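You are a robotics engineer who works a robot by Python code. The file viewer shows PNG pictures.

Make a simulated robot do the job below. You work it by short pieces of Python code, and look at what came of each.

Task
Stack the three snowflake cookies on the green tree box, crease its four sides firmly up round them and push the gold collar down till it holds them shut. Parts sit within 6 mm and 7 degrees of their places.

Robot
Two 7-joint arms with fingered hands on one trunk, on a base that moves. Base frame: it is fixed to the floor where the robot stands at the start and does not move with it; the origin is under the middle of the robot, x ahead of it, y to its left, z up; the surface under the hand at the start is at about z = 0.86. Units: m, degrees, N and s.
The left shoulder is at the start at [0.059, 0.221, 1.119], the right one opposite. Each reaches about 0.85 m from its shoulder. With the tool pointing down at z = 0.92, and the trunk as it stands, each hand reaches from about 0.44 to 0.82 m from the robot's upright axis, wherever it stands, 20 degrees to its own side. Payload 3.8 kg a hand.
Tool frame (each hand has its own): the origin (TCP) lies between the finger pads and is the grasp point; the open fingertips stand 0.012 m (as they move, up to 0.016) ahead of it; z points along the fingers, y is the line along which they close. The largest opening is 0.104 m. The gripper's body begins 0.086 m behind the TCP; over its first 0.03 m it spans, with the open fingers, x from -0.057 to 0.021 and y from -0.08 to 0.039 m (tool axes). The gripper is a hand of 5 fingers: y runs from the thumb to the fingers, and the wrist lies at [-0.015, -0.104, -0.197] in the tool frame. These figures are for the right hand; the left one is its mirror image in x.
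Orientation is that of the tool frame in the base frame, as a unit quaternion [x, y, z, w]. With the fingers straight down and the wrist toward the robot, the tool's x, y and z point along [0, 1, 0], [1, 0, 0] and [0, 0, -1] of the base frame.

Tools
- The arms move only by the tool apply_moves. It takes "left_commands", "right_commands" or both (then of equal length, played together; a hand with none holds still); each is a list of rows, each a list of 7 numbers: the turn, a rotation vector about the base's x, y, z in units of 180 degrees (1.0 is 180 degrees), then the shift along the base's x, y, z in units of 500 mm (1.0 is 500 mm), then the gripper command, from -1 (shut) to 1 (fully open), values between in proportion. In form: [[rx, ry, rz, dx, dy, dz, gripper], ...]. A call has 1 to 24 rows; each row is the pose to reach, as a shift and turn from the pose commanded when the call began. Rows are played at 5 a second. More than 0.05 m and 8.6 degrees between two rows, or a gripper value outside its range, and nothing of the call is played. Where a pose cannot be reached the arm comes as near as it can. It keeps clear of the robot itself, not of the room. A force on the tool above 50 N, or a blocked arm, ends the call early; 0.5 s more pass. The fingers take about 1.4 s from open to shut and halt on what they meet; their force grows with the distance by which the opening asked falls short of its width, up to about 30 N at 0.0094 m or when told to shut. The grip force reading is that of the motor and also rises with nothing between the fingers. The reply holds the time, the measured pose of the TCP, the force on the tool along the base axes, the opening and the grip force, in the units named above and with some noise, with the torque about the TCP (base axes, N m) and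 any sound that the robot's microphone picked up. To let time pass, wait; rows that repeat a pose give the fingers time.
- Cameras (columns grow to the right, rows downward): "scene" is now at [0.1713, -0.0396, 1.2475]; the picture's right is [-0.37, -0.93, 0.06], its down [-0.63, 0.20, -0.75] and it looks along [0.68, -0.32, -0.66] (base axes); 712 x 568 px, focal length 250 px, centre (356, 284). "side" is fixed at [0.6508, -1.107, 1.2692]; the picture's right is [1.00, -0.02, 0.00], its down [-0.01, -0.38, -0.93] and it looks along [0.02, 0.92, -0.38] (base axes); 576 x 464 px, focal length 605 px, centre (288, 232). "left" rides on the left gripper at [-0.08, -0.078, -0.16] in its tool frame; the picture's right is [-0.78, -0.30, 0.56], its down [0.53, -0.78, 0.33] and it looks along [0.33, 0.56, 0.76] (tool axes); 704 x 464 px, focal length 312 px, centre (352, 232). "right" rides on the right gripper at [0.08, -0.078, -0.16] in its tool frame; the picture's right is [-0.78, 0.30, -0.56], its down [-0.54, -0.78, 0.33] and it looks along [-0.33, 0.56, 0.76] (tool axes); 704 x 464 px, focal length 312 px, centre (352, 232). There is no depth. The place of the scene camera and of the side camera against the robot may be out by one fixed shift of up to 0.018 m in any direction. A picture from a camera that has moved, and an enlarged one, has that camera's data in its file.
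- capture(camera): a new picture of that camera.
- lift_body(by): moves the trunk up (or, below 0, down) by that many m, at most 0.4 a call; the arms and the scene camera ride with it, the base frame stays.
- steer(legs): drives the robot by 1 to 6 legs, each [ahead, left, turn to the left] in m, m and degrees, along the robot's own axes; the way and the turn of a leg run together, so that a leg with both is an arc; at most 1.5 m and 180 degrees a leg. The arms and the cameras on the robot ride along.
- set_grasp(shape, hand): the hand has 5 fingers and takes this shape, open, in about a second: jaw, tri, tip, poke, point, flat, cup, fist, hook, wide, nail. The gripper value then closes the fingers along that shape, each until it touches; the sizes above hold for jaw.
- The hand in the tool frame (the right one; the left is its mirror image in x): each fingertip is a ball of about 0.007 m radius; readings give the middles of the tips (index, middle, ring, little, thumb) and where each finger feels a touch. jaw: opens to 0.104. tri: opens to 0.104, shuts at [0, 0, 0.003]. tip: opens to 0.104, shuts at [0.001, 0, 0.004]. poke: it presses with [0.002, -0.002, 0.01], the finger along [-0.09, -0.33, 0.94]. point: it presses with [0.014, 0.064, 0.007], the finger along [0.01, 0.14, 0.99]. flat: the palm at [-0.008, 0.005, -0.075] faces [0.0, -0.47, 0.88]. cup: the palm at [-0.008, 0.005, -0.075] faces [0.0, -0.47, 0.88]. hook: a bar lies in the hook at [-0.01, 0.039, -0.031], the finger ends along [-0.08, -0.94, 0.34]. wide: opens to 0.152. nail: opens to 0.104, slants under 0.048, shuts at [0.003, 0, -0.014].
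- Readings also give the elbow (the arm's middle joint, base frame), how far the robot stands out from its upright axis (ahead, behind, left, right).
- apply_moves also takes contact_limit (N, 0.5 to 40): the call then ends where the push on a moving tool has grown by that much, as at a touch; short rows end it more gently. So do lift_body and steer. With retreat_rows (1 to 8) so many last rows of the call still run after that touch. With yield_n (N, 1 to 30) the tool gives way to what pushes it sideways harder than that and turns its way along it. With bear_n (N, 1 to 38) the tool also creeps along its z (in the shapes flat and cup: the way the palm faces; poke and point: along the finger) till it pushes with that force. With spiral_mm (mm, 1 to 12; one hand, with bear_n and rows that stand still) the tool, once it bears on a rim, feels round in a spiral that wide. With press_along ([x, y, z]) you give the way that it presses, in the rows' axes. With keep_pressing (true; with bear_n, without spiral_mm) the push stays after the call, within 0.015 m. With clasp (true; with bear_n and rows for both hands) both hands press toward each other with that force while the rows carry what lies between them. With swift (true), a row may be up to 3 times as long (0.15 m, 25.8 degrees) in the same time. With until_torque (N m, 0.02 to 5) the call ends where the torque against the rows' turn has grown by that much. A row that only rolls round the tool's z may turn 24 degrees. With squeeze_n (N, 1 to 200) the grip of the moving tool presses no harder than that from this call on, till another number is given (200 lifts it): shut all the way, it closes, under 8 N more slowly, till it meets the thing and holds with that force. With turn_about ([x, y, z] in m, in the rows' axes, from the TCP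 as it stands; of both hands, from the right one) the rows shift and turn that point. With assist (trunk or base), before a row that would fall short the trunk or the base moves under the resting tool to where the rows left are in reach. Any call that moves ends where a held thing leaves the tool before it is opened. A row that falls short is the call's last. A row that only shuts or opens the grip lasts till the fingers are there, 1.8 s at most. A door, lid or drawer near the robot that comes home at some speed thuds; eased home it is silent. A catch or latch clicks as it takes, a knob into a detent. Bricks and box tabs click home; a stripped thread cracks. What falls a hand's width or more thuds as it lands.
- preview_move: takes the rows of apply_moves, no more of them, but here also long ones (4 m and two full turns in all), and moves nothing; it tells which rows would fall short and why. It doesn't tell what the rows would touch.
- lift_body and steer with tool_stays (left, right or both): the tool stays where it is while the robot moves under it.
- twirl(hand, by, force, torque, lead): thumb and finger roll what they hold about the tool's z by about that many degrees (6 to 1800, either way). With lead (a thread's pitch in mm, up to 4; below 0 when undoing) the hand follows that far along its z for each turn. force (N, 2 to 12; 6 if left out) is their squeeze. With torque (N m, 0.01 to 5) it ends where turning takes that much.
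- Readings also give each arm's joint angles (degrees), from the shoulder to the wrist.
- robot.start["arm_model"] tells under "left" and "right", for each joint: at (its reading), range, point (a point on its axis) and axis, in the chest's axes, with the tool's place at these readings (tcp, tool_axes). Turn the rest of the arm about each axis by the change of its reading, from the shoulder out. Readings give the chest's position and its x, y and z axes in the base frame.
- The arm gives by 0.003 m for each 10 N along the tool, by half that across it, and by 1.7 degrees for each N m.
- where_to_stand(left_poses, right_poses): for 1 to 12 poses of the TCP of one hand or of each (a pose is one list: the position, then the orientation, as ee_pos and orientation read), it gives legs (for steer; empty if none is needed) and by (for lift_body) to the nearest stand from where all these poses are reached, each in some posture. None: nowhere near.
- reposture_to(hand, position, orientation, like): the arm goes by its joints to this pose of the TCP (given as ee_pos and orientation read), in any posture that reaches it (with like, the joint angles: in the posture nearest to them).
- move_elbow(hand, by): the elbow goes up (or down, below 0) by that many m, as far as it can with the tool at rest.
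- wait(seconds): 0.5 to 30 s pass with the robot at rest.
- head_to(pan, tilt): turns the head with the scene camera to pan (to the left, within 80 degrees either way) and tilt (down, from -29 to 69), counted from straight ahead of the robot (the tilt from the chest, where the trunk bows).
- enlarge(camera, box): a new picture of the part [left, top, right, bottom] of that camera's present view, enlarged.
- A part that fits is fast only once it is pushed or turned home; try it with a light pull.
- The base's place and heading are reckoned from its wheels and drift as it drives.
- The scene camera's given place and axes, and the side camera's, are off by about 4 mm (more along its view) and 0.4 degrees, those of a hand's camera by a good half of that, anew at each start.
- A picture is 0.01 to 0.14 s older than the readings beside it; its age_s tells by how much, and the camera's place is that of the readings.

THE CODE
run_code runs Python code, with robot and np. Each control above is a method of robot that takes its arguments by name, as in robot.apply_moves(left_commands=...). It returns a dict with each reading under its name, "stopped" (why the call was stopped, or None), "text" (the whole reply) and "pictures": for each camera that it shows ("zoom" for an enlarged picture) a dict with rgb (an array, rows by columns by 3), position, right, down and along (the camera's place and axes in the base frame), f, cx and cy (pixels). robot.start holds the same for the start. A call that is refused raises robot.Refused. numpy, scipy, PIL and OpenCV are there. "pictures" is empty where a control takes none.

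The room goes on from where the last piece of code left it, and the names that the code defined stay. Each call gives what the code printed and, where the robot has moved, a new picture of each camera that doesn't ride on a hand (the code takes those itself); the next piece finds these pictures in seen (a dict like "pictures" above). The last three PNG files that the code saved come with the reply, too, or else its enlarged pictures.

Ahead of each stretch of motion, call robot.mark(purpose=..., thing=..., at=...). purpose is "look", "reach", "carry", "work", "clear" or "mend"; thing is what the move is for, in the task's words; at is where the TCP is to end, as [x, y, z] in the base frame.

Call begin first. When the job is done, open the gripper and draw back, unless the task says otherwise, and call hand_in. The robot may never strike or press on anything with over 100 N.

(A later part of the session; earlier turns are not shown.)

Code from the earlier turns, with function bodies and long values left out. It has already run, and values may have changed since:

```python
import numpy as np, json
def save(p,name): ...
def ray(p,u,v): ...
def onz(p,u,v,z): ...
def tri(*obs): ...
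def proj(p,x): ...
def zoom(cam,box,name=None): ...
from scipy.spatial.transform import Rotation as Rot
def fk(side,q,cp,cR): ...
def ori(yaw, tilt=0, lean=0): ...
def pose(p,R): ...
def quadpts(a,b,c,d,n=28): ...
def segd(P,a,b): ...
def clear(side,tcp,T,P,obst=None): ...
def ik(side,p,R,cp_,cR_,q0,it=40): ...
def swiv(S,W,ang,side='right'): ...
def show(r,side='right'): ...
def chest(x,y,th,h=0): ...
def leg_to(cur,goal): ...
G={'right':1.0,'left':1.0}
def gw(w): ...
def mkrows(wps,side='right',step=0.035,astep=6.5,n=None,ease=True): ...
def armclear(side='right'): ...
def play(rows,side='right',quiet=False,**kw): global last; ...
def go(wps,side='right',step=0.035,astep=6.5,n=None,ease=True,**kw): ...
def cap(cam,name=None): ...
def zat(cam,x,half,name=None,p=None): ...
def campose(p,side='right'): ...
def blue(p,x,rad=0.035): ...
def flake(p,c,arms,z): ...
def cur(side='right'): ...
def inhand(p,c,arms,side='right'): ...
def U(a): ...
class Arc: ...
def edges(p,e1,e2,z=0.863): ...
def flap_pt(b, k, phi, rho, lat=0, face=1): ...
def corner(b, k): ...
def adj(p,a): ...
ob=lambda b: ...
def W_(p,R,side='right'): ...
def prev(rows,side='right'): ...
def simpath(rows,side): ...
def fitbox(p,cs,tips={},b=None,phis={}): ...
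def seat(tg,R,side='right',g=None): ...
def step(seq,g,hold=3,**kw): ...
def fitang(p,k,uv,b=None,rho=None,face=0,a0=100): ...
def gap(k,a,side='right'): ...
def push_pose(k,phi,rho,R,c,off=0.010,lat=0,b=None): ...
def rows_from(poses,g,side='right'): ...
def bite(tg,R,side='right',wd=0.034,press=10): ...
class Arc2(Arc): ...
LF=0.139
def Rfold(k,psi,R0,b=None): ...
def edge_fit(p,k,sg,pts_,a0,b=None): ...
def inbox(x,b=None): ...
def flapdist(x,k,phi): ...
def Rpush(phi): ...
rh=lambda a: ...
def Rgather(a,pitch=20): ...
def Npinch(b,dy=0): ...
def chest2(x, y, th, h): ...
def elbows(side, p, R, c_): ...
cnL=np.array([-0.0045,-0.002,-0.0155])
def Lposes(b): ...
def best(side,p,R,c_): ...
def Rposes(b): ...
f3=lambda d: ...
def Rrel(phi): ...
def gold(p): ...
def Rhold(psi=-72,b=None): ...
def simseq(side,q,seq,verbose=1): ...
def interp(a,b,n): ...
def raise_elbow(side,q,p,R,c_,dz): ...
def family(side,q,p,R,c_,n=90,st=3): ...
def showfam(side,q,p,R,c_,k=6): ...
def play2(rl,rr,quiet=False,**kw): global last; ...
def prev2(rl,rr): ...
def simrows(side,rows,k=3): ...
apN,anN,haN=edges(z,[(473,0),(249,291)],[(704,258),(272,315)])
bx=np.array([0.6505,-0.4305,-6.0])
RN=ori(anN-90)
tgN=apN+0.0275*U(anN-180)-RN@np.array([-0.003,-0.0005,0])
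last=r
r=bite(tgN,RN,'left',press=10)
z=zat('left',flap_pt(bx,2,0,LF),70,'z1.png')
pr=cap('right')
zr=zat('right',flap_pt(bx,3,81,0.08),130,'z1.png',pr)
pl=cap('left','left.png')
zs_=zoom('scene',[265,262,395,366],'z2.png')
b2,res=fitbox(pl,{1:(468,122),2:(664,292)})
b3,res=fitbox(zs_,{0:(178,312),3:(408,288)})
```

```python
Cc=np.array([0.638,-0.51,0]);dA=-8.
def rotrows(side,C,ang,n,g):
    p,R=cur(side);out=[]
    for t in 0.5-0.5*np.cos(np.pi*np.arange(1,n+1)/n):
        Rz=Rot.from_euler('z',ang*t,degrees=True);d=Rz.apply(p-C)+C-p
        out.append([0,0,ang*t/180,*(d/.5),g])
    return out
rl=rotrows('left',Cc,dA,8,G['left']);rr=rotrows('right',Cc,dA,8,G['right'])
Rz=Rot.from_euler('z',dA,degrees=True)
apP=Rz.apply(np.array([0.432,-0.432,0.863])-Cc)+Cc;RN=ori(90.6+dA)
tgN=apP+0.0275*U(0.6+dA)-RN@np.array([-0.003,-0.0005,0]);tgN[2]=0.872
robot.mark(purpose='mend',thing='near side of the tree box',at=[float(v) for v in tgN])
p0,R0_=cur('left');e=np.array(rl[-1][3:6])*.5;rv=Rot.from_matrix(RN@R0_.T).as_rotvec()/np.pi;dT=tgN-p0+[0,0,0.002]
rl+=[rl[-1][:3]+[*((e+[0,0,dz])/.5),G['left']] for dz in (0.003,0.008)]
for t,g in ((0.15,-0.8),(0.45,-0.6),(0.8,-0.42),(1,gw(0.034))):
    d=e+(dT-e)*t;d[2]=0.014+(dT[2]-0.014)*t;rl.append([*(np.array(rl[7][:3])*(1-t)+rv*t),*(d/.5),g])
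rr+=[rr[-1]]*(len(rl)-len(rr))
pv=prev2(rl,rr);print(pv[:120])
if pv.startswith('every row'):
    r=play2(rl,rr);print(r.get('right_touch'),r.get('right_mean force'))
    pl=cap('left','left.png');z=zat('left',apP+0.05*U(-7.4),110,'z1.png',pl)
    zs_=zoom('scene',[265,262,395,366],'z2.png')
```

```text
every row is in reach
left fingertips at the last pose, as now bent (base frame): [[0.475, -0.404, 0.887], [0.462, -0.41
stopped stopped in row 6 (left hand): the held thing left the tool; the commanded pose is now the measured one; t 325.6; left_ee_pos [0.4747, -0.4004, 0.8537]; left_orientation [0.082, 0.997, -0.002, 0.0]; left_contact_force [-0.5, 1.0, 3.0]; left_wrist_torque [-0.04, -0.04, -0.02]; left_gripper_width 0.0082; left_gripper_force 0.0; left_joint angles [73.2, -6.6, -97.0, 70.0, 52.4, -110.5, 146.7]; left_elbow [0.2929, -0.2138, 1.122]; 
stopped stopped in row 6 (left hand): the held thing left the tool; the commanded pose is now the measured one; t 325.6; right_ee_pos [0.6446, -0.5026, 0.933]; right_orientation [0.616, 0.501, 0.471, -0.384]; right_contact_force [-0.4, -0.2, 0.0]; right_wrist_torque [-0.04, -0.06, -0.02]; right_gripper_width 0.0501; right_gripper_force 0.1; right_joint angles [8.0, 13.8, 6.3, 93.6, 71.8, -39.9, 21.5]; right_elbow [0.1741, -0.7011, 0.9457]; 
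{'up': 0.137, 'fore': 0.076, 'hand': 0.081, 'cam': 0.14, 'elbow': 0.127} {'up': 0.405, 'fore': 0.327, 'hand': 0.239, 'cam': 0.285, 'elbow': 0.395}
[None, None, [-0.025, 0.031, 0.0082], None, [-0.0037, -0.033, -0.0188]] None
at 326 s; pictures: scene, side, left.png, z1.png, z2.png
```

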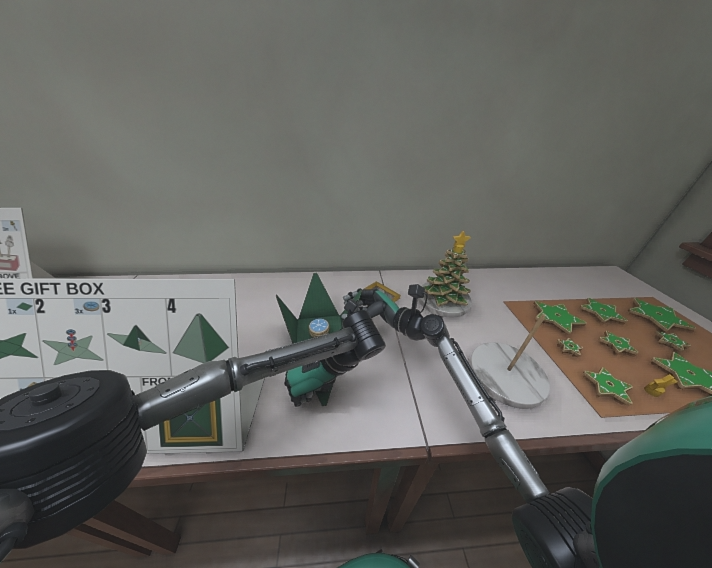

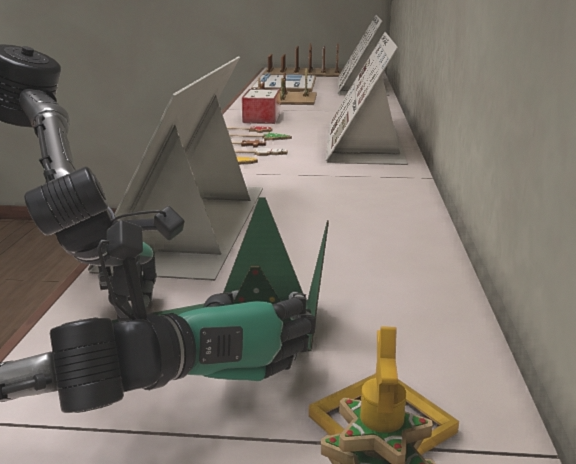

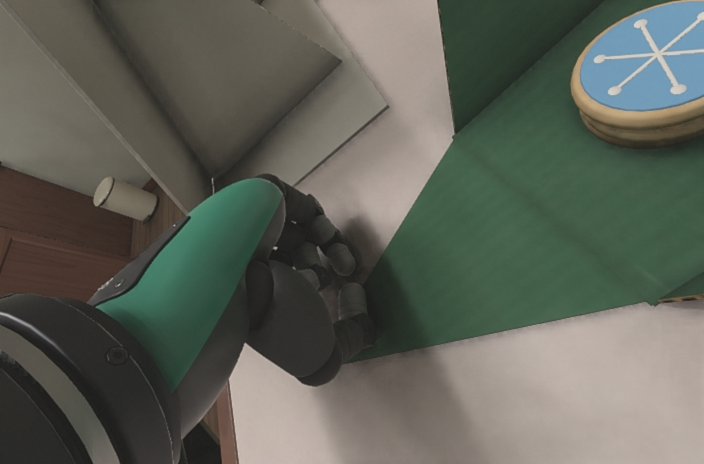

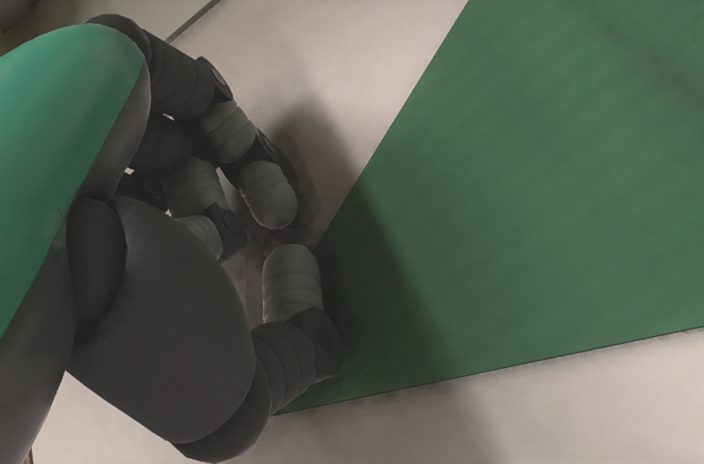

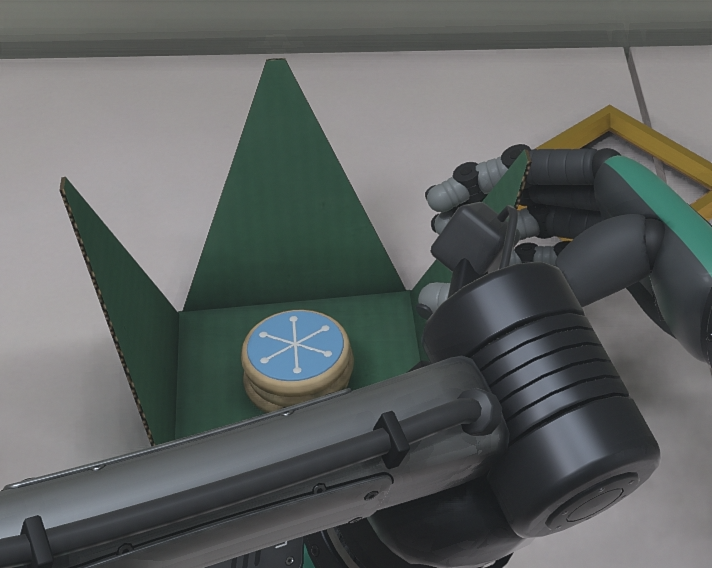

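```python
apP,anP,_=edges(z,[(468,0),(318,243)],[(704,327),(276,413)]);print(apP,anP)
anP=anP%360
RN=ori(anP-90-2)
tgN=apP+0.0275*U(anP-180)-RN@np.array([-0.003,-0.0005,0]);tgN[2]=0.870
robot.mark(purpose='mend',thing='near side of the tree box',at=[float(v) for v in tgN])
p0,R0_=cur('left')
rl=mkrows([(p0+[0,0,0.008],R0_,gw(0.010)),(p0+(tgN-p0)*0.3+[0,0,0.011],None,gw(0.02)),(tgN,RN,gw(0.034))],'left',n=8)
u=0.5-0.5*np.cos(np.pi*np.arange(1,9)/8)
rr=[[0,0,0,0,0.011*t/.5,0.002*t/.5,G['right']] for t in u]
pv=prev2(rl,rr);print(pv[:120])
if pv.startswith('every row'):
    r=play2(rl,rr);print(r.get('right_touch'),r.get('right_mean force'))
    pl=cap('left','left.png');z=zat('left',apP+0.05*U(0),110,'z1.png',pl)
    zs_=zoom('scene',[265,262,395,366],'z2.png')
```

```text
[ 0.4293 -0.4267  0.863 ] 179.28153627967848
every row is in reach
left fingertips at the last pose, as now bent (base frame): [[0.458, -0.415, 0.884], [0.445, -0.43
stopped None; t 327.6; left_ee_pos [0.4546, -0.4269, 0.8698]; left_orientation [0.025, 1.0, -0.001, -0.002]; left_contact_force [1.2, 0.3, 0.7]; left_wrist_torque [-0.04, 0.02, -0.01]; left_gripper_width 0.0327; left_gripper_force 0.0; left_joint angles [72.6, -11.0, -94.7, 68.0, 55.6, -115.7, 154.1]; left_elbow [0.2949, -0.2358, 1.1203]; 
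stopped None; t 327.6; right_ee_pos [0.6452, -0.4908, 0.9353]; right_orientation [0.616, 0.501, 0.471, -0.385]; right_contact_force [-0.3, -1.0, 0.5]; right_wrist_torque [0.0, 0.03, -0.02]; right_gripper_width 0.0509; right_gripper_force 0.1; right_joint angles [8.4, 13.0, 5.3, 94.0, 69.7, -39.3, 23.1]; right_elbow [0.1774, -0.6985, 0.9454]; 
{'up': 0.137, 'fore': 0.095, 'hand': 0.105, 'cam': 0.167, 'elbow': 0.127} {'up': 0.4, 'fore': 0.317, 'hand': 0.23, 'cam': 0.275, 'elbow': 0.39}
None None
at 328 s; pictures: scene, side, left.png, z1.png, z2.png
```

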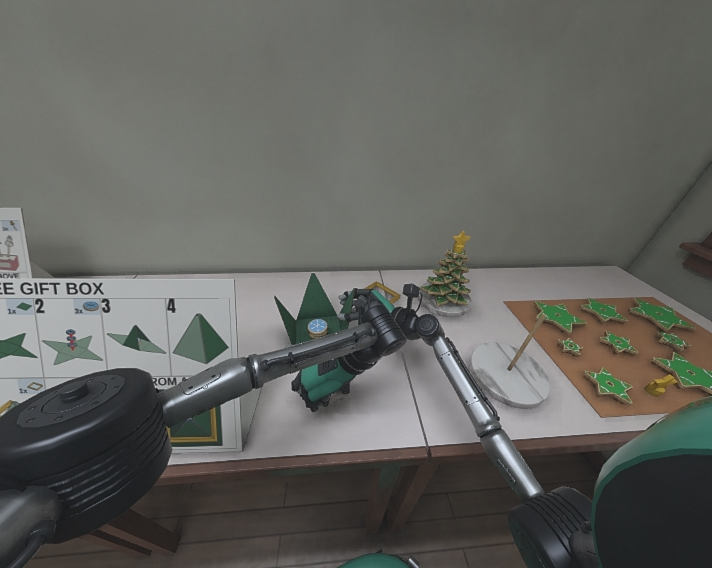

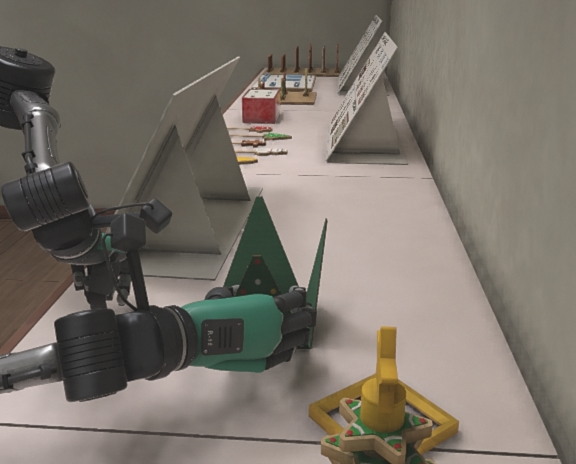

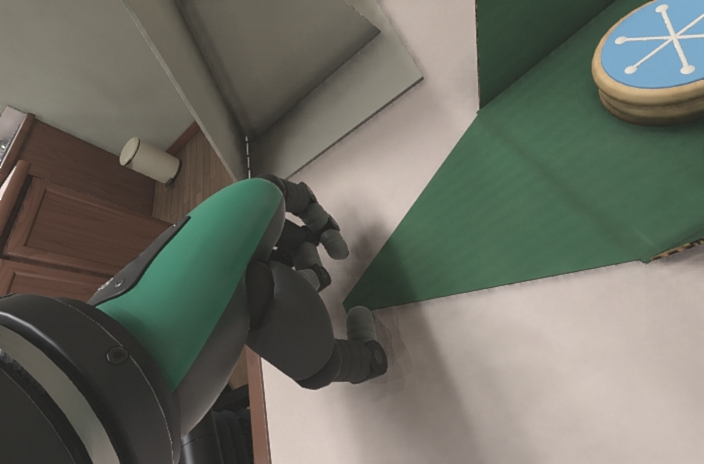

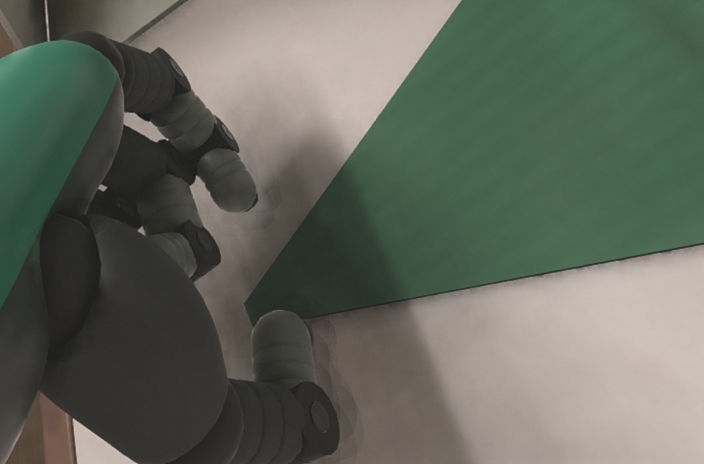

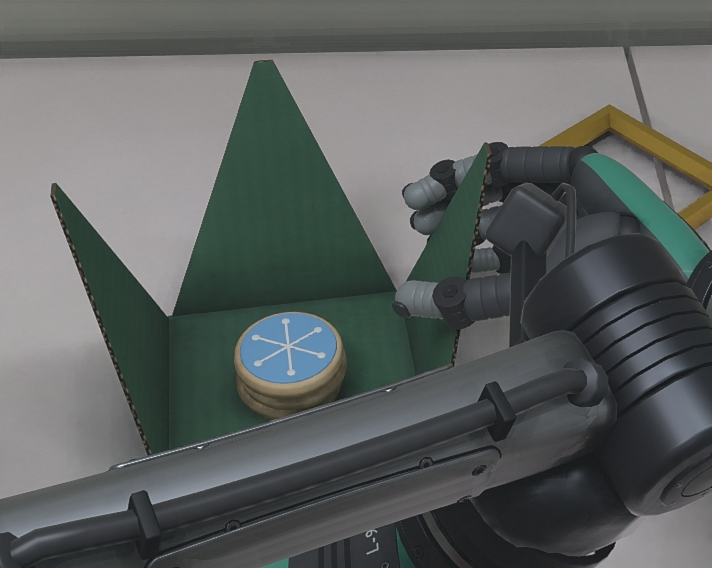

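```python
apP,anP,ha=edges(z,[(461,0),(246,303)],[(704,243),(310,317)]);anP%=360;print(apP,anP,ha)
b2,res=fitbox(pl,{1:(477,113),2:(645,262)});print(b2,res)
cB=apP+0.2093*U(anP-180);print(cB)
bx=np.array([(cB[0]+b2[0]+0.002)/2,(cB[1]+b2[1])/2,anP-180]);print(bx)
RN=ori(anP-90-1.5)
tgN=apP+0.0275*U(anP-180)-RN@np.array([-0.003,-0.0005,0]);print(tgN,cur('left')[0])
robot.mark(purpose='reach',thing='near side of the tree box',at=[float(tgN[0]),float(tgN[1]),0.853])
r=bite(tgN,RN,'left',press=10)
z=zat('left',flap_pt(bx,2,0,LF),70,'z1.png')
```

```text
[ 0.4277 -0.4309  0.863 ] 181.3028486944794 21.33504702299029
[ 0.633  -0.4266  1.1748] [-0.7 -0.8  0.2  0.4]
[ 0.6369 -0.4262  0.863 ]
[ 0.636  -0.4264  1.3028]
[ 0.4522 -0.4298  0.863 ] [ 0.4551 -0.4275  0.8693]
stopped stopped in row 8 (left hand): the force on the tool changed by as much as was asked; the commanded pose now lies on the row's line, as far along as the tool got; t 329.8; left_ee_pos [0.4512, -0.4295, 0.8543]; left_orientation [0.0, 1.0, -0.001, -0.002]; left_contact_force [0.4, -0.1, 0.2]; left_wrist_torque [0.0, 0.0, -0.01]; left_gripper_width 0.0333; left_gripper_force 0.1; left_joint angles [71.4, -12.3, -96.0, 65.0, 56.4, -114.5, 156.5]; left_elbow [0.2918, -0.2446, 1.1179]; 
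  extra {'left_touch': [[-0.006, 0.0205, -0.0048], None, None, None, None], "left joints allow a turn about the tool's z of": [150.0, -20.0], 'stopped in row 8 (left hand)': "the force on the tool changed by as much as was asked; the commanded pose now lies on the row's line, as far along as the tool got"} clear {'up': 0.136, 'fore': 0.094, 'hand': 0.108, 'cam': 0.17, 'elbow': 0.126}
0.0209 12.6 [0.2, 0.4, 7.1]
stopped None; t 333.7; left_ee_pos [0.4507, -0.4274, 0.8538]; left_orientation [-0.001, 1.0, 0.001, -0.002]; left_contact_force [-0.8, 1.9, 5.2]; left_wrist_torque [0.08, -0.04, -0.04]; left_gripper_width 0.0144; left_gripper_force 13.0; left_joint angles [71.2, -12.1, -95.9, 65.2, 56.2, -114.6, 156.6]; left_elbow [0.291, -0.2456, 1.1156]; 
  extra {'left_mean force': [-0.6, 1.34, 5.72], 'left_touch': [[-0.0066, 0.0108, -0.0056], None, None, None, [-0.0088, -0.0136, -0.0072]], 'right_mean force': [1.97, -0.25, 0.5], 'right_touch': [None, [-0.0139, 0.0274, 0.0017], [-0.0278, 0.0326, 0.0081], None, None], "left joints allow a turn about the tool's z of": [150.0, -20.0]} clear {'up': 0.136, 'fore': 0.093, 'hand': 0.107, 'cam': 0.168, 'elbow': 0.126}
[[-0.0032, 0.014, -0.0134], [0.0089, -0.0023, -0.0575], [0.0247, -0.0054, -0.0649], [0.0361, -0.0053, -0.0721], [-0.0022, -0.017, -0.0137]]
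at 334 s; pictures: scene, side, z1.png
```

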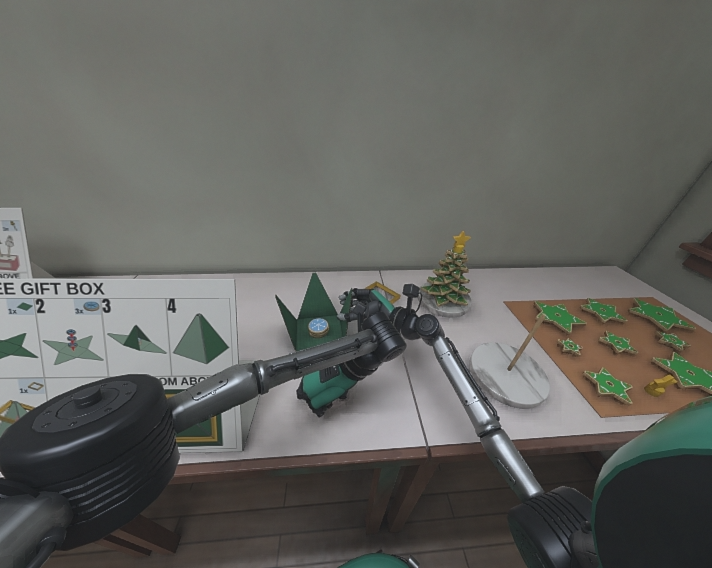

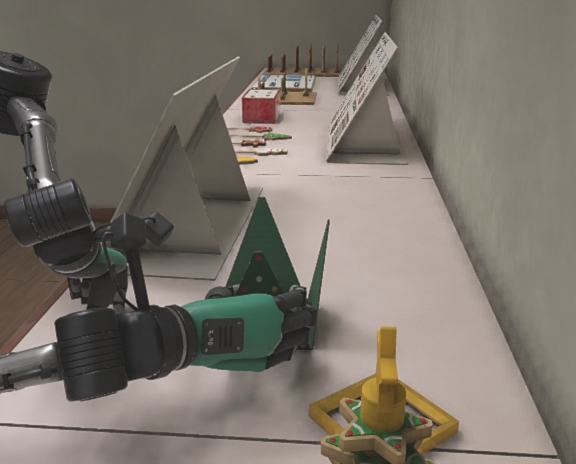

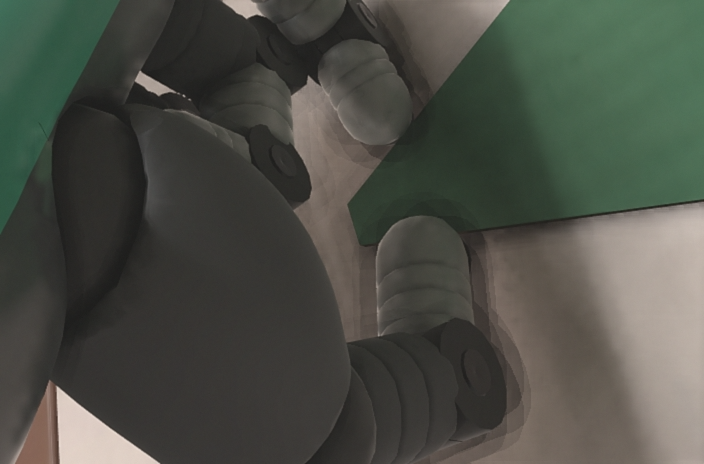

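```python
apP,anP,ha=edges(z,[(511,0),(349,205)],[(704,201),(470,231)]);anP%=360;print(apP,anP,ha)
cB=apP+0.2085*U(anP-180);bx=np.array([cB[0],cB[1],anP-180]);print(bx)
p0,R0_=cur('left')
A=Arc2(anP,[-0.006,0,-0.007],bx[:2],'left',p0-np.array([0,0,0.0015]),R0_)
seq=[(a,a) for a in [1,2.5,4.5,7,10,13,16,19,22,25,27,28]]
rows=A.rows(seq,gw(0.008));pv=prev2(rows,[[0,0,0,0,0,0,G['right']]]*len(rows));print(pv[:400])
print((A.pose(28,28)[0]+A.pose(28,28)[1]@[-0.08,-0.078,-0.16]).round(3),'left cam; right cam',cap('right')['position'])
```

```text
[ 0.4289 -0.4297  0.863 ] 180.49829850014194 21.428662364308746
[ 0.6374 -0.4279  0.4983]
left hand would fall short: row 10, 11, 12 (row 10: joint 2, 6 at its end (1 is at the shoulder); short by 0.009 m and 4.0 degrees; no clear posture reaches the last pose from here; it does with the base 0.1 m ahead and 0.0 to the left; it does with the tool turned by [-9.0, -11.0, 5.0] degrees about the base axes; with assist the robot looks for a place from which the rows are in reach)
left fing
[ 0.605 -0.505  1.017] left cam; right cam [ 0.5442 -0.6058  1.0548]
at 334 s; pictures: scene, side
```

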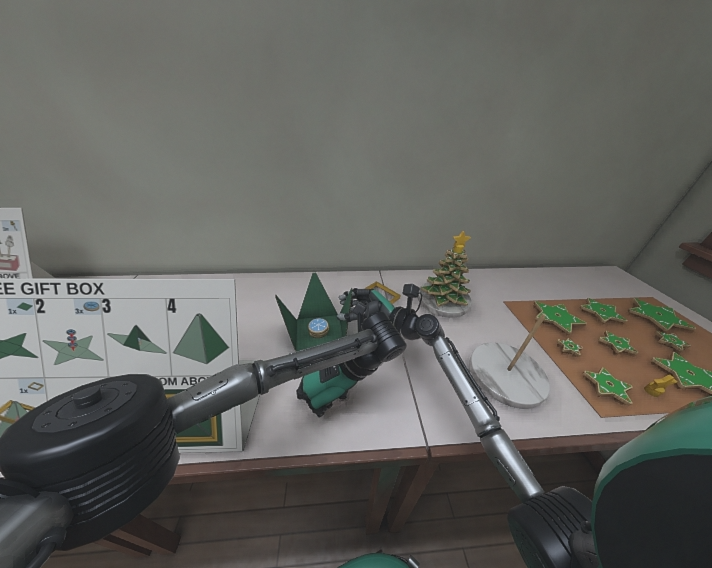

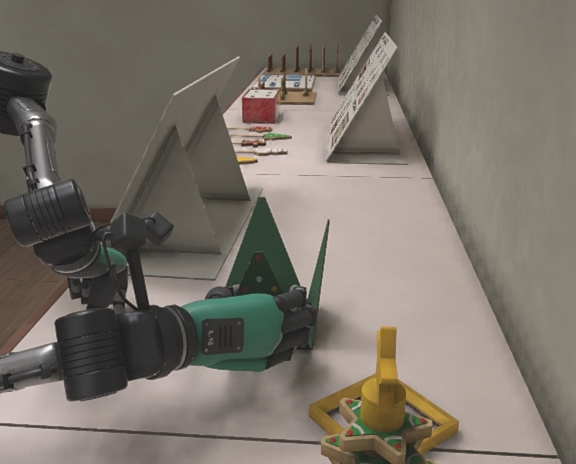

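```python
seq=[(1,1),(2.5,2.5),(4.5,4.5),(7,7),(9.5,9.3),(12,11.5),(14.5,13.5),(17,15.3),(19.5,16.8),(21.5,17.8),(23,18.5),(24,19)]
rows=A.rows(seq,gw(0.008));pv=prev2(rows,[[0,0,0,0,0,0,G['right']]]*len(rows));print(pv[:300])
if pv.startswith('every row'):
    robot.mark(purpose='work',thing='near side of the tree box',at=[float(v) for v in A.pose(24,19)[0]])
    r=step(seq,gw(0.008),hold=3)
    print(r['left_fingertips'],r.get('left_touch'),r.get('right_touch'));show(r,'left')
    z=zat('left',flap_pt(bx,2,24,LF),90,'z1.png');zs_=zoom('scene',[265,262,395,366],'z2.png')
```

```text
every row is in reach
left fingertips at the last pose, as now bent (base frame): [[0.465, -0.414, 0.915], [0.469, -0.43, 0.962], [0.456, -0.433, 0.974], [0.446, -0.434, 0.983], [0.465, -0.445, 0.917]]
right fingertips at the last pose, as now bent (base frame): [[0.678, -0.492, 0.941], [0.677, -0.4
(24, 19) None [0.458, -0.4292, 0.9026] F [2.92, -0.53, 1.3] L [-3.29, 1.35, 0.86] 0.0138 12.6 [[-0.006, 0.0102, -0.0056], None, None, None, [-0.0083, -0.0132, -0.0074]]
[[-0.0032, 0.014, -0.0134], [0.0093, -0.002, -0.0587], [0.025, -0.0042, -0.0669], [0.037, -0.0044, -0.0716], [-0.0022, -0.017, -0.0137]] [[-0.006, 0.0102, -0.0056], None, None, None, [-0.0083, -0.0132, -0.0074]] [None, [-0.0138, 0.0284, 0.002], [-0.028, 0.0323, 0.0082], None, [-0.003, -0.0337, -0.0168]]
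stopped None; t 337.0; left_ee_pos [0.458, -0.4292, 0.9026]; left_orientation [0.002, 0.986, -0.002, -0.168]; left_contact_force [-3.7, 1.4, 0.5]; left_wrist_torque [0.0, 0.0, 0.02]; left_gripper_width 0.0138; left_gripper_force 12.6; left_joint angles [83.9, -22.5, -105.0, 42.7, 83.3, -115.7, 136.8]; left_elbow [0.2999, -0.2905, 1.1749];
at 337 s; pictures: scene, side, z1.png, z2.png
```

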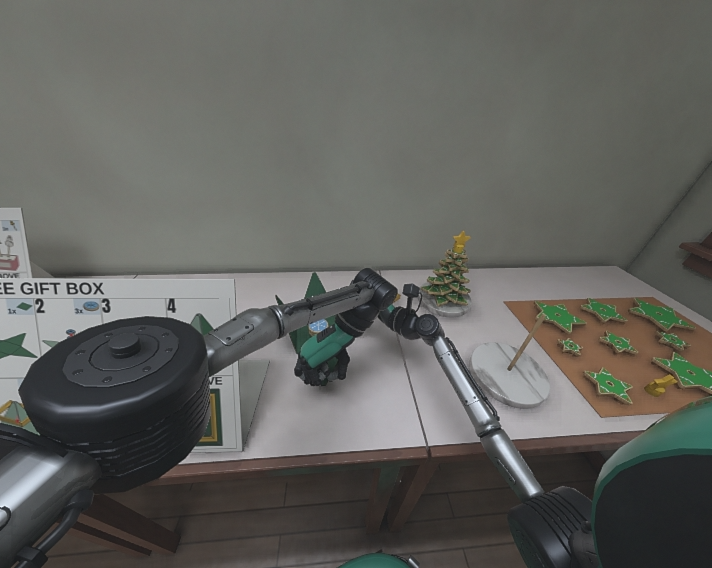

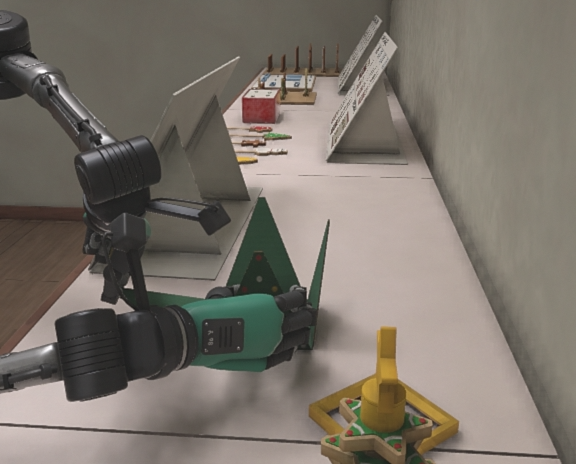

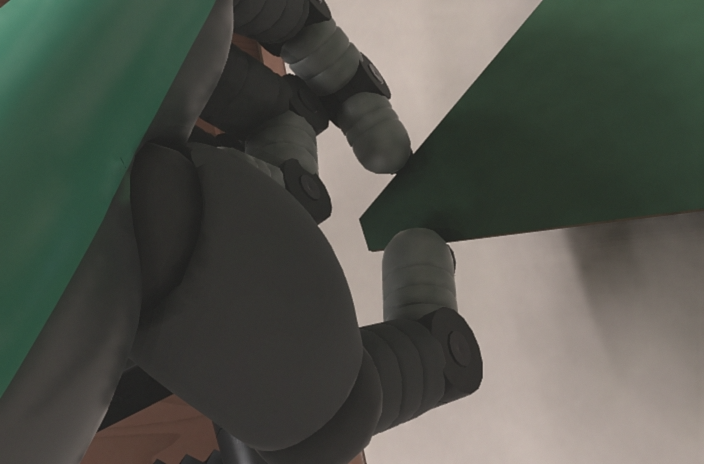

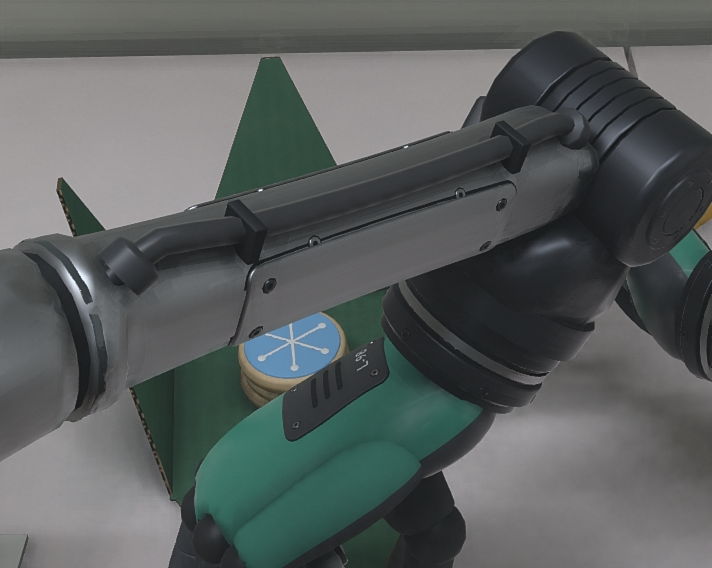

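```python
r=robot.wait(seconds=4);last=r
RN=ori(88)
under=flap_pt(bx,2,0,0.1265,0,0)-RN@np.array([-0.0035,0,0]);under[2]=0.8585
robot.mark(purpose='work',thing='near side of the tree box',at=[float(v) for v in under])
ps_=[(A.pose(22.5,17.5,0.0005),gw(0.008)),(A.pose(19.5,14.5,0.001),gw(0.008)),(A.pose(16.5,11,0.0012),gw(0.008)),(A.pose(14.5,7.5,0.0012),gw(0.02)),(A.pose(13.5,4,0.002),gw(0.036)),(A.pose(13,2,0.003),gw(0.042))]
pe=A.pose(13,0,0.003)[0]
for f in (0.15,0.45,0.75,0.93,1): ps_.append(((pe+(under-pe)*f,RN),gw(0.042)))
rows=[[*(Rot.from_matrix(R@A.lastR.T).as_rotvec()/np.pi),*((p-A.lastp)/.5),g] for (p,R),g in ps_]
r=play(rows,'left')
print(r['left_fingertips'],cur('left')[0],under)
z=zat('left',flap_pt(bx,2,12,LF),90,'z1.png');pl=cap('left','left.png')
```

```text
stopped None; t 343.7; left_ee_pos [0.45, -0.4283, 0.8586]; left_orientation [0.018, 1.0, -0.003, -0.001]; left_contact_force [0.1, -0.5, -0.3]; left_wrist_torque [-0.02, -0.01, -0.01]; left_gripper_width 0.042; left_gripper_force 0.0; left_joint angles [73.9, -11.7, -98.2, 67.3, 59.5, -113.1, 156.5]; left_elbow [0.2946, -0.2415, 1.1259]; 
  extra {'right_touch': [None, [-0.0136, 0.0273, 0.0022], None, None, [-0.0039, -0.0329, -0.0184]], "left joints allow a turn about the tool's z of": [150.0, -20.0]} clear {'up': 0.137, 'fore': 0.095, 'hand': 0.107, 'cam': 0.169, 'elbow': 0.127}
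[[-0.0008, 0.0277, -0.0136], [0.009, -0.0024, -0.0467], [0.0255, -0.0069, -0.0548], [0.037, -0.0078, -0.0621], [-0.0017, -0.0287, -0.0155]] [ 0.4501 -0.4289  0.859 ] [ 0.4486 -0.4294  0.8585]
at 344 s; pictures: scene, side, z1.png, left.png
```

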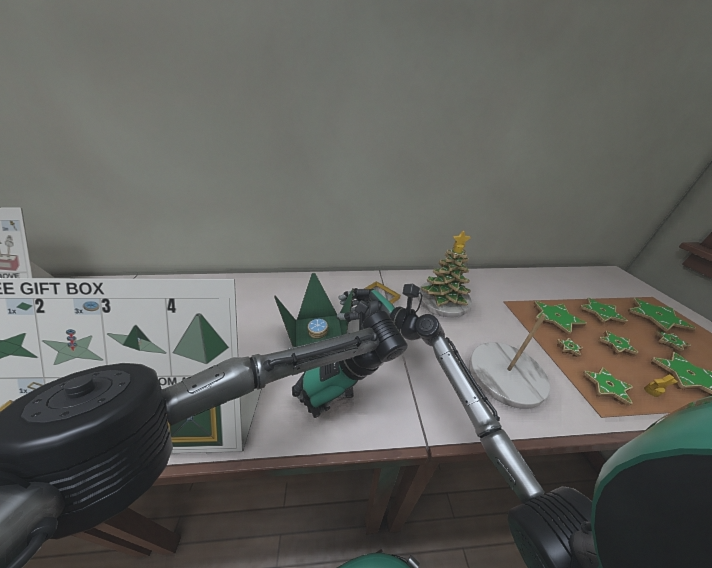

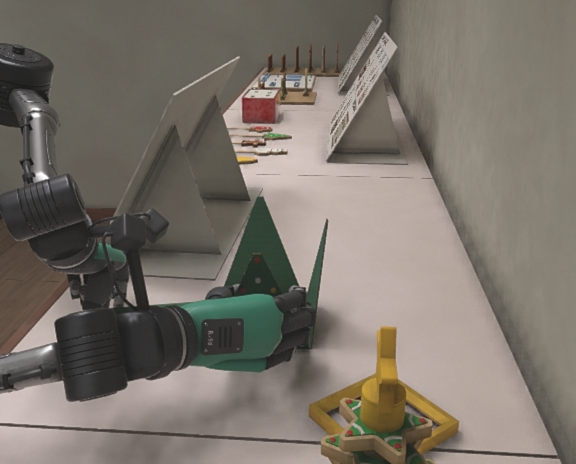

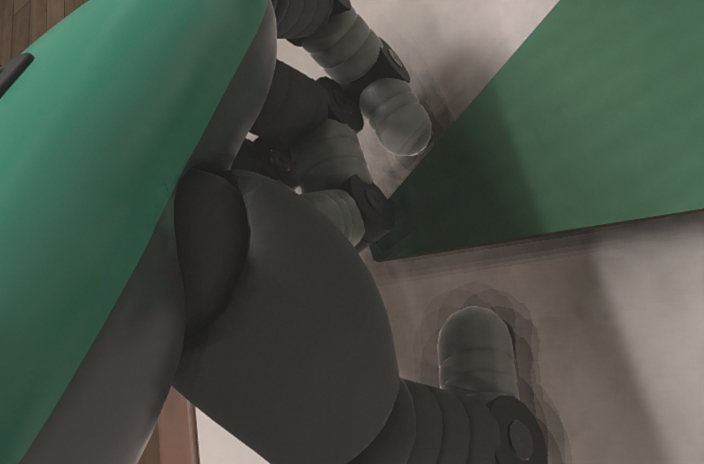

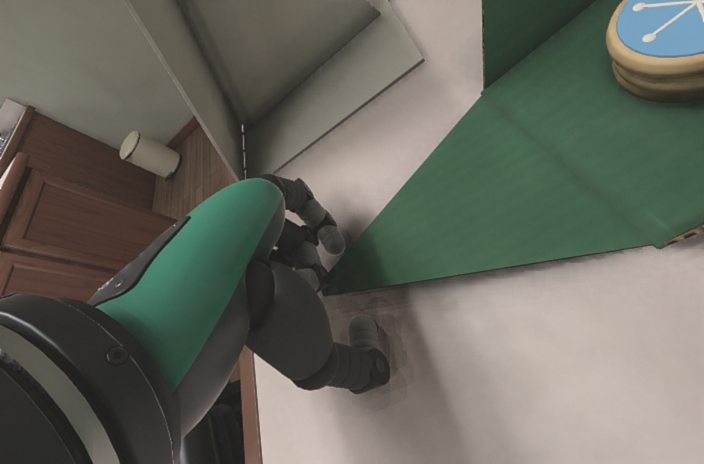

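```python
b2,res=fitbox(pl,{1:(481,93),2:(659,248)});print(b2,res)
b2=b2+[0.002,0,0]
for sg in(1,-1):
    print(sg,edge_fit(z,2,sg,[(560,0),(392,196)],10,b2),edge_fit(z,2,sg,[(704,208),(378,261)],10,b2))
p,R=cur('left')
for a in (6,8,10,12): print(a,proj(z,flap_pt(b2,2,a,LF,0.0045)).round(0),(R.T@(flap_pt(b2,2,a,LF)-p)).round(4))
bx=(b2+bx)/2;print(bx)
def Rn(phi):
    psi=np.interp(phi,[9,25,55,90,136],[0,2,-3,-14,-28]);yw=np.interp(phi,[10,40,90,136],[88,82,68,58])
    return Rfold(2,psi,ori(yw))
rhN=lambda a:np.interp(a,[10,40,70],[0.1285,0.1285,0.1245])
phs=[10.5,13,17,22,28,35,43,51,59,67,75,83,91,99,106,112,117,120,126,131,135]
poses=[push_pose(2,a,rhN(a),Rn(a),cnL,off=0.009) for a in phs]
rows=rows_from(poses,-1,'left');print(prev2(rows,[[0,0,0,0,0,0,G['right']]]*len(rows))[:500])
simrows('left',rows,3)
rc=np.array(cap('right')['position'])
for a,(p,R) in list(zip(phs,poses))[::2]:
    c=p+R@[-0.08,-0.078,-0.16];print(a,c.round(3),np.linalg.norm(c-rc).round(3),np.linalg.norm(c-flap_pt(bx,3,77,LF)).round(3))
```

```text
[ 0.6332 -0.4264  0.6365] [-0.4 -0.4  0.1  0.2]
1 (np.float64(36.7), array([110.5, -89.3])) (np.float64(9.1), array([ 1.8, -1.1]))
-1 (np.float64(8.5), array([ 1.1, -0.6])) (np.float64(-14.3), array([-153.3,  105.8]))
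6 [385. 269.] [ 0.0119 -0.0002 -0.0185]
8 [374. 264.] [ 0.0112 -0.0001 -0.0233]
10 [362. 258.] [ 0.0105 -0.0001 -0.0281]
12 [351. 252.] [ 0.0095 -0.0001 -0.0329]
[ 0.6363 -0.4271  0.5674]
every row is in reach
left fingertips at the last pose, as now bent (base frame): [[0.671, -0.401, 0.96], [0.634, -0.422, 0.978], [0.616, -0.417, 0.978], [0.603, -0.412, 0.979], [0.645, -0.45, 0.948]]
right fingertips at the last pose, as now bent (base frame): [[0.678, -0.492, 0.941], [0.677, -0.497, 0.924], [0.676, -0.505, 0.909], [0.675, -0.52, 0.898], [0.614, -0.481, 0.936]]
[ 0.445 -0.427  0.861] [  75.  -11.  -99.   69.   61. -113.  158.] [ 0.3  -0.24  1.13] [ 0.43 -0.53  1.06] 0.0 card 0.096 tree 0.269
[ 0.45  -0.427  0.886] [  80.  -11. -100.   70.   66. -113.  155.] [ 0.3  -0.23  1.15] [ 0.43 -0.53  1.08] 0.0 card 0.1 tree 0.271
[ 0.474 -0.426  0.927] [  86.  -10.  -99.   72.   67. -113.  151.] [ 0.31 -0.23  1.18] [ 0.44 -0.53  1.12] 0.0 card 0.097 tree 0.278
[ 0.518 -0.425  0.958] [  91.  -11. -100.   71.   63. -108.  144.] [ 0.31 -0.23  1.21] [ 0.45 -0.52  1.15] 0.0 card 0.091 tree 0.289
[ 0.571 -0.424  0.971] [  93.  -12. -103.   67.   56. -100.  139.] [ 0.31 -0.23  1.22] [ 0.47 -0.52  1.15] 0.0 card 0.093 tree 0.295
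[ 0.618 -0.423  0.965] [  92.  -14. -107.   59.   50.  -92.  136.] [ 0.31 -0.25  1.21] [ 0.49 -0.51  1.13] 0.0 card 0.091 tree 0.283
[ 0.647 -0.423  0.953] [  90.  -17. -110.   52.   46.  -85.  135.] [ 0.31 -0.26  1.2 ] [ 0.51 -0.51  1.1 ] 0.0 card 0.083 tree 0.271
[ 0.664 -0.423  0.941] [  88.  -19. -113.   47.   43.  -81.  135.] [ 0.3  -0.27  1.19] [ 0.51 -0.5   1.08] 0.0 card 0.079 tree 0.262
10.5 [ 0.523 -0.508  1.021] 0.106 0.117
17 [ 0.525 -0.509  1.034] 0.1 0.118
28 [ 0.531 -0.512  1.057] 0.095 0.121
43 [ 0.538 -0.515  1.088] 0.097 0.134
59 [ 0.55  -0.52   1.114] 0.104 0.145
75 [ 0.561 -0.524  1.13 ] 0.113 0.153
91 [ 0.575 -0.527  1.137] 0.118 0.153
106 [ 0.59  -0.529  1.132] 0.118 0.143
117 [ 0.6   -0.53   1.122] 0.116 0.131
126 [ 0.608 -0.531  1.11 ] 0.113 0.117
135 [ 0.614 -0.532  1.095] 0.109 0.101
at 344 s; pictures: scene, side
```

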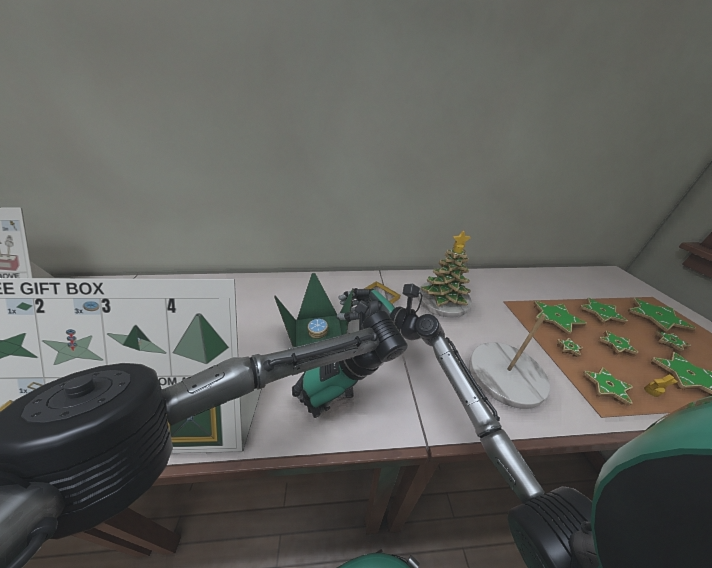

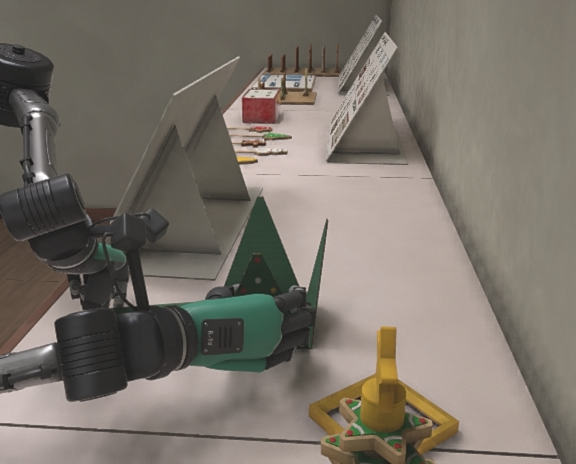

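```python
pf=poses[-1][0]
robot.mark(purpose='work',thing='near side of the tree box',at=[float(v) for v in pf])
d=np.array([-0.0035,0.0005,-0.002])
r=play([[0,0,0,*(d/.5),gw(0.036)]],'left',squeeze_n=8,quiet=True)
r=play([[0,0,0,0,0,0,-1]],'left',squeeze_n=8)
print(r['left_fingertips'],r.get('left_touch'))
z=zat('left',flap_pt(bx,2,12,LF),90,'z1.png')
```

```text
stopped None; t 346.5; left_ee_pos [0.4464, -0.4295, 0.8556]; left_orientation [0.018, 1.0, -0.003, -0.001]; left_contact_force [0.3, -0.7, -0.2]; left_wrist_torque [-0.01, 0.01, 0.0]; left_gripper_width 0.0002; left_gripper_force 8.0; left_joint angles [73.5, -11.4, -98.4, 68.1, 59.3, -113.2, 157.1]; left_elbow [0.2932, -0.2391, 1.1215]; 
  extra {'left_mean force': [-0.23, -0.07, 0.09], 'right_mean force': [-0.07, -0.19, 0.73], 'right_touch': [None, [-0.0151, 0.0283, 0.0023], [-0.0258, 0.0326, 0.0075], None, [-0.0035, -0.0323, -0.0185]], "left joints allow a turn about the tool's z of": [150.0, -20.0]} clear {'up': 0.137, 'fore': 0.095, 'hand': 0.107, 'cam': 0.17, 'elbow': 0.127}
[[-0.005, 0.0007, -0.0151], [0.0075, -0.0031, -0.0526], [0.0257, -0.0068, -0.0596], [0.0362, -0.0082, -0.0659], [-0.0031, -0.0091, -0.0156]] None
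at 346 s; pictures: scene, side, z1.png
```

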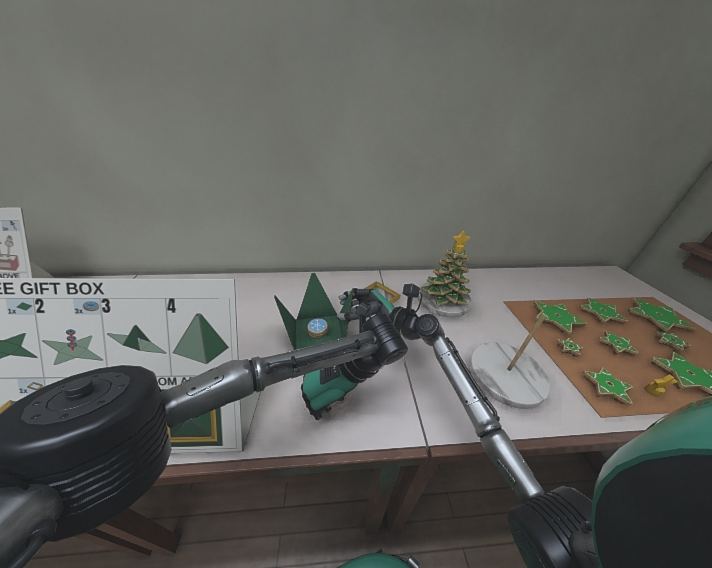

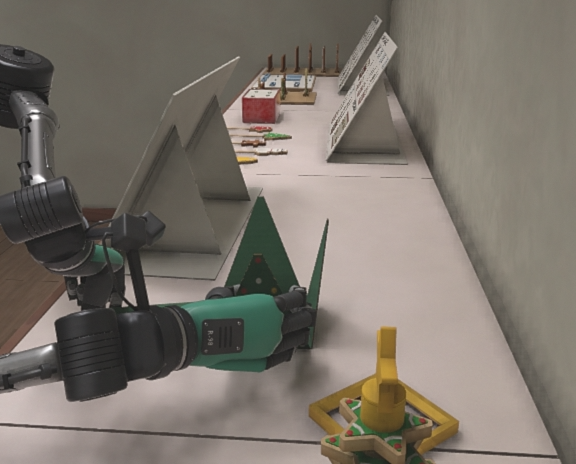

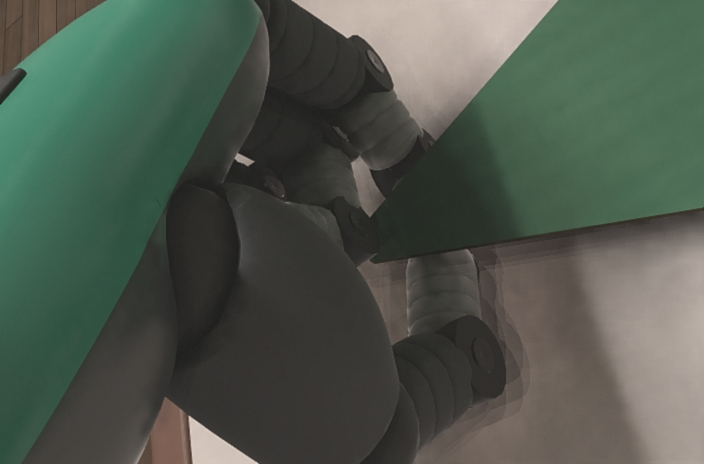

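```python
rhN=lambda a:np.interp(a,[10,35,60],[0.1275,0.127,0.1245])
phs=[10,12.5,16,20,25,31,37,44,51,58,64,70,75]
poses=[push_pose(2,a,rhN(a),Rn(a),cnL,off=0.009) for a in phs]
r=play(rows_from(poses,-1,'left'),'left')
pl=cap('left','left.png');pr=cap('right','right.png');zs_=zoom('scene',[265,262,395,366],'z2.png')
```

```text
stopped stopped in row 2 (left hand): the held thing left the tool; the commanded pose is now the measured one; t 347.2; left_ee_pos [0.4452, -0.4288, 0.8559]; left_orientation [0.018, 1.0, -0.003, -0.001]; left_contact_force [0.3, 0.5, 0.0]; left_wrist_torque [-0.02, 0.01, -0.02]; left_gripper_width 0.0002; left_gripper_force 7.7; left_joint angles [73.4, -11.3, -98.3, 68.1, 59.2, -113.2, 157.1]; left_elbow [0.2932, -0.2391, 1.1215]; 
  extra {'right_touch': [None, [-0.0147, 0.0286, 0.001], [-0.0256, 0.0322, 0.0057], None, [-0.0038, -0.0329, -0.0195]], "left joints allow a turn about the tool's z of": [150.0, -20.0], 'stopped in row 2 (left hand)': 'the held thing left the tool; the commanded pose is now the measured one'} clear {'up': 0.137, 'fore': 0.095, 'hand': 0.107, 'cam': 0.169, 'elbow': 0.127}
at 347 s; pictures: scene, side, left.png, right.png, z2.png
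```

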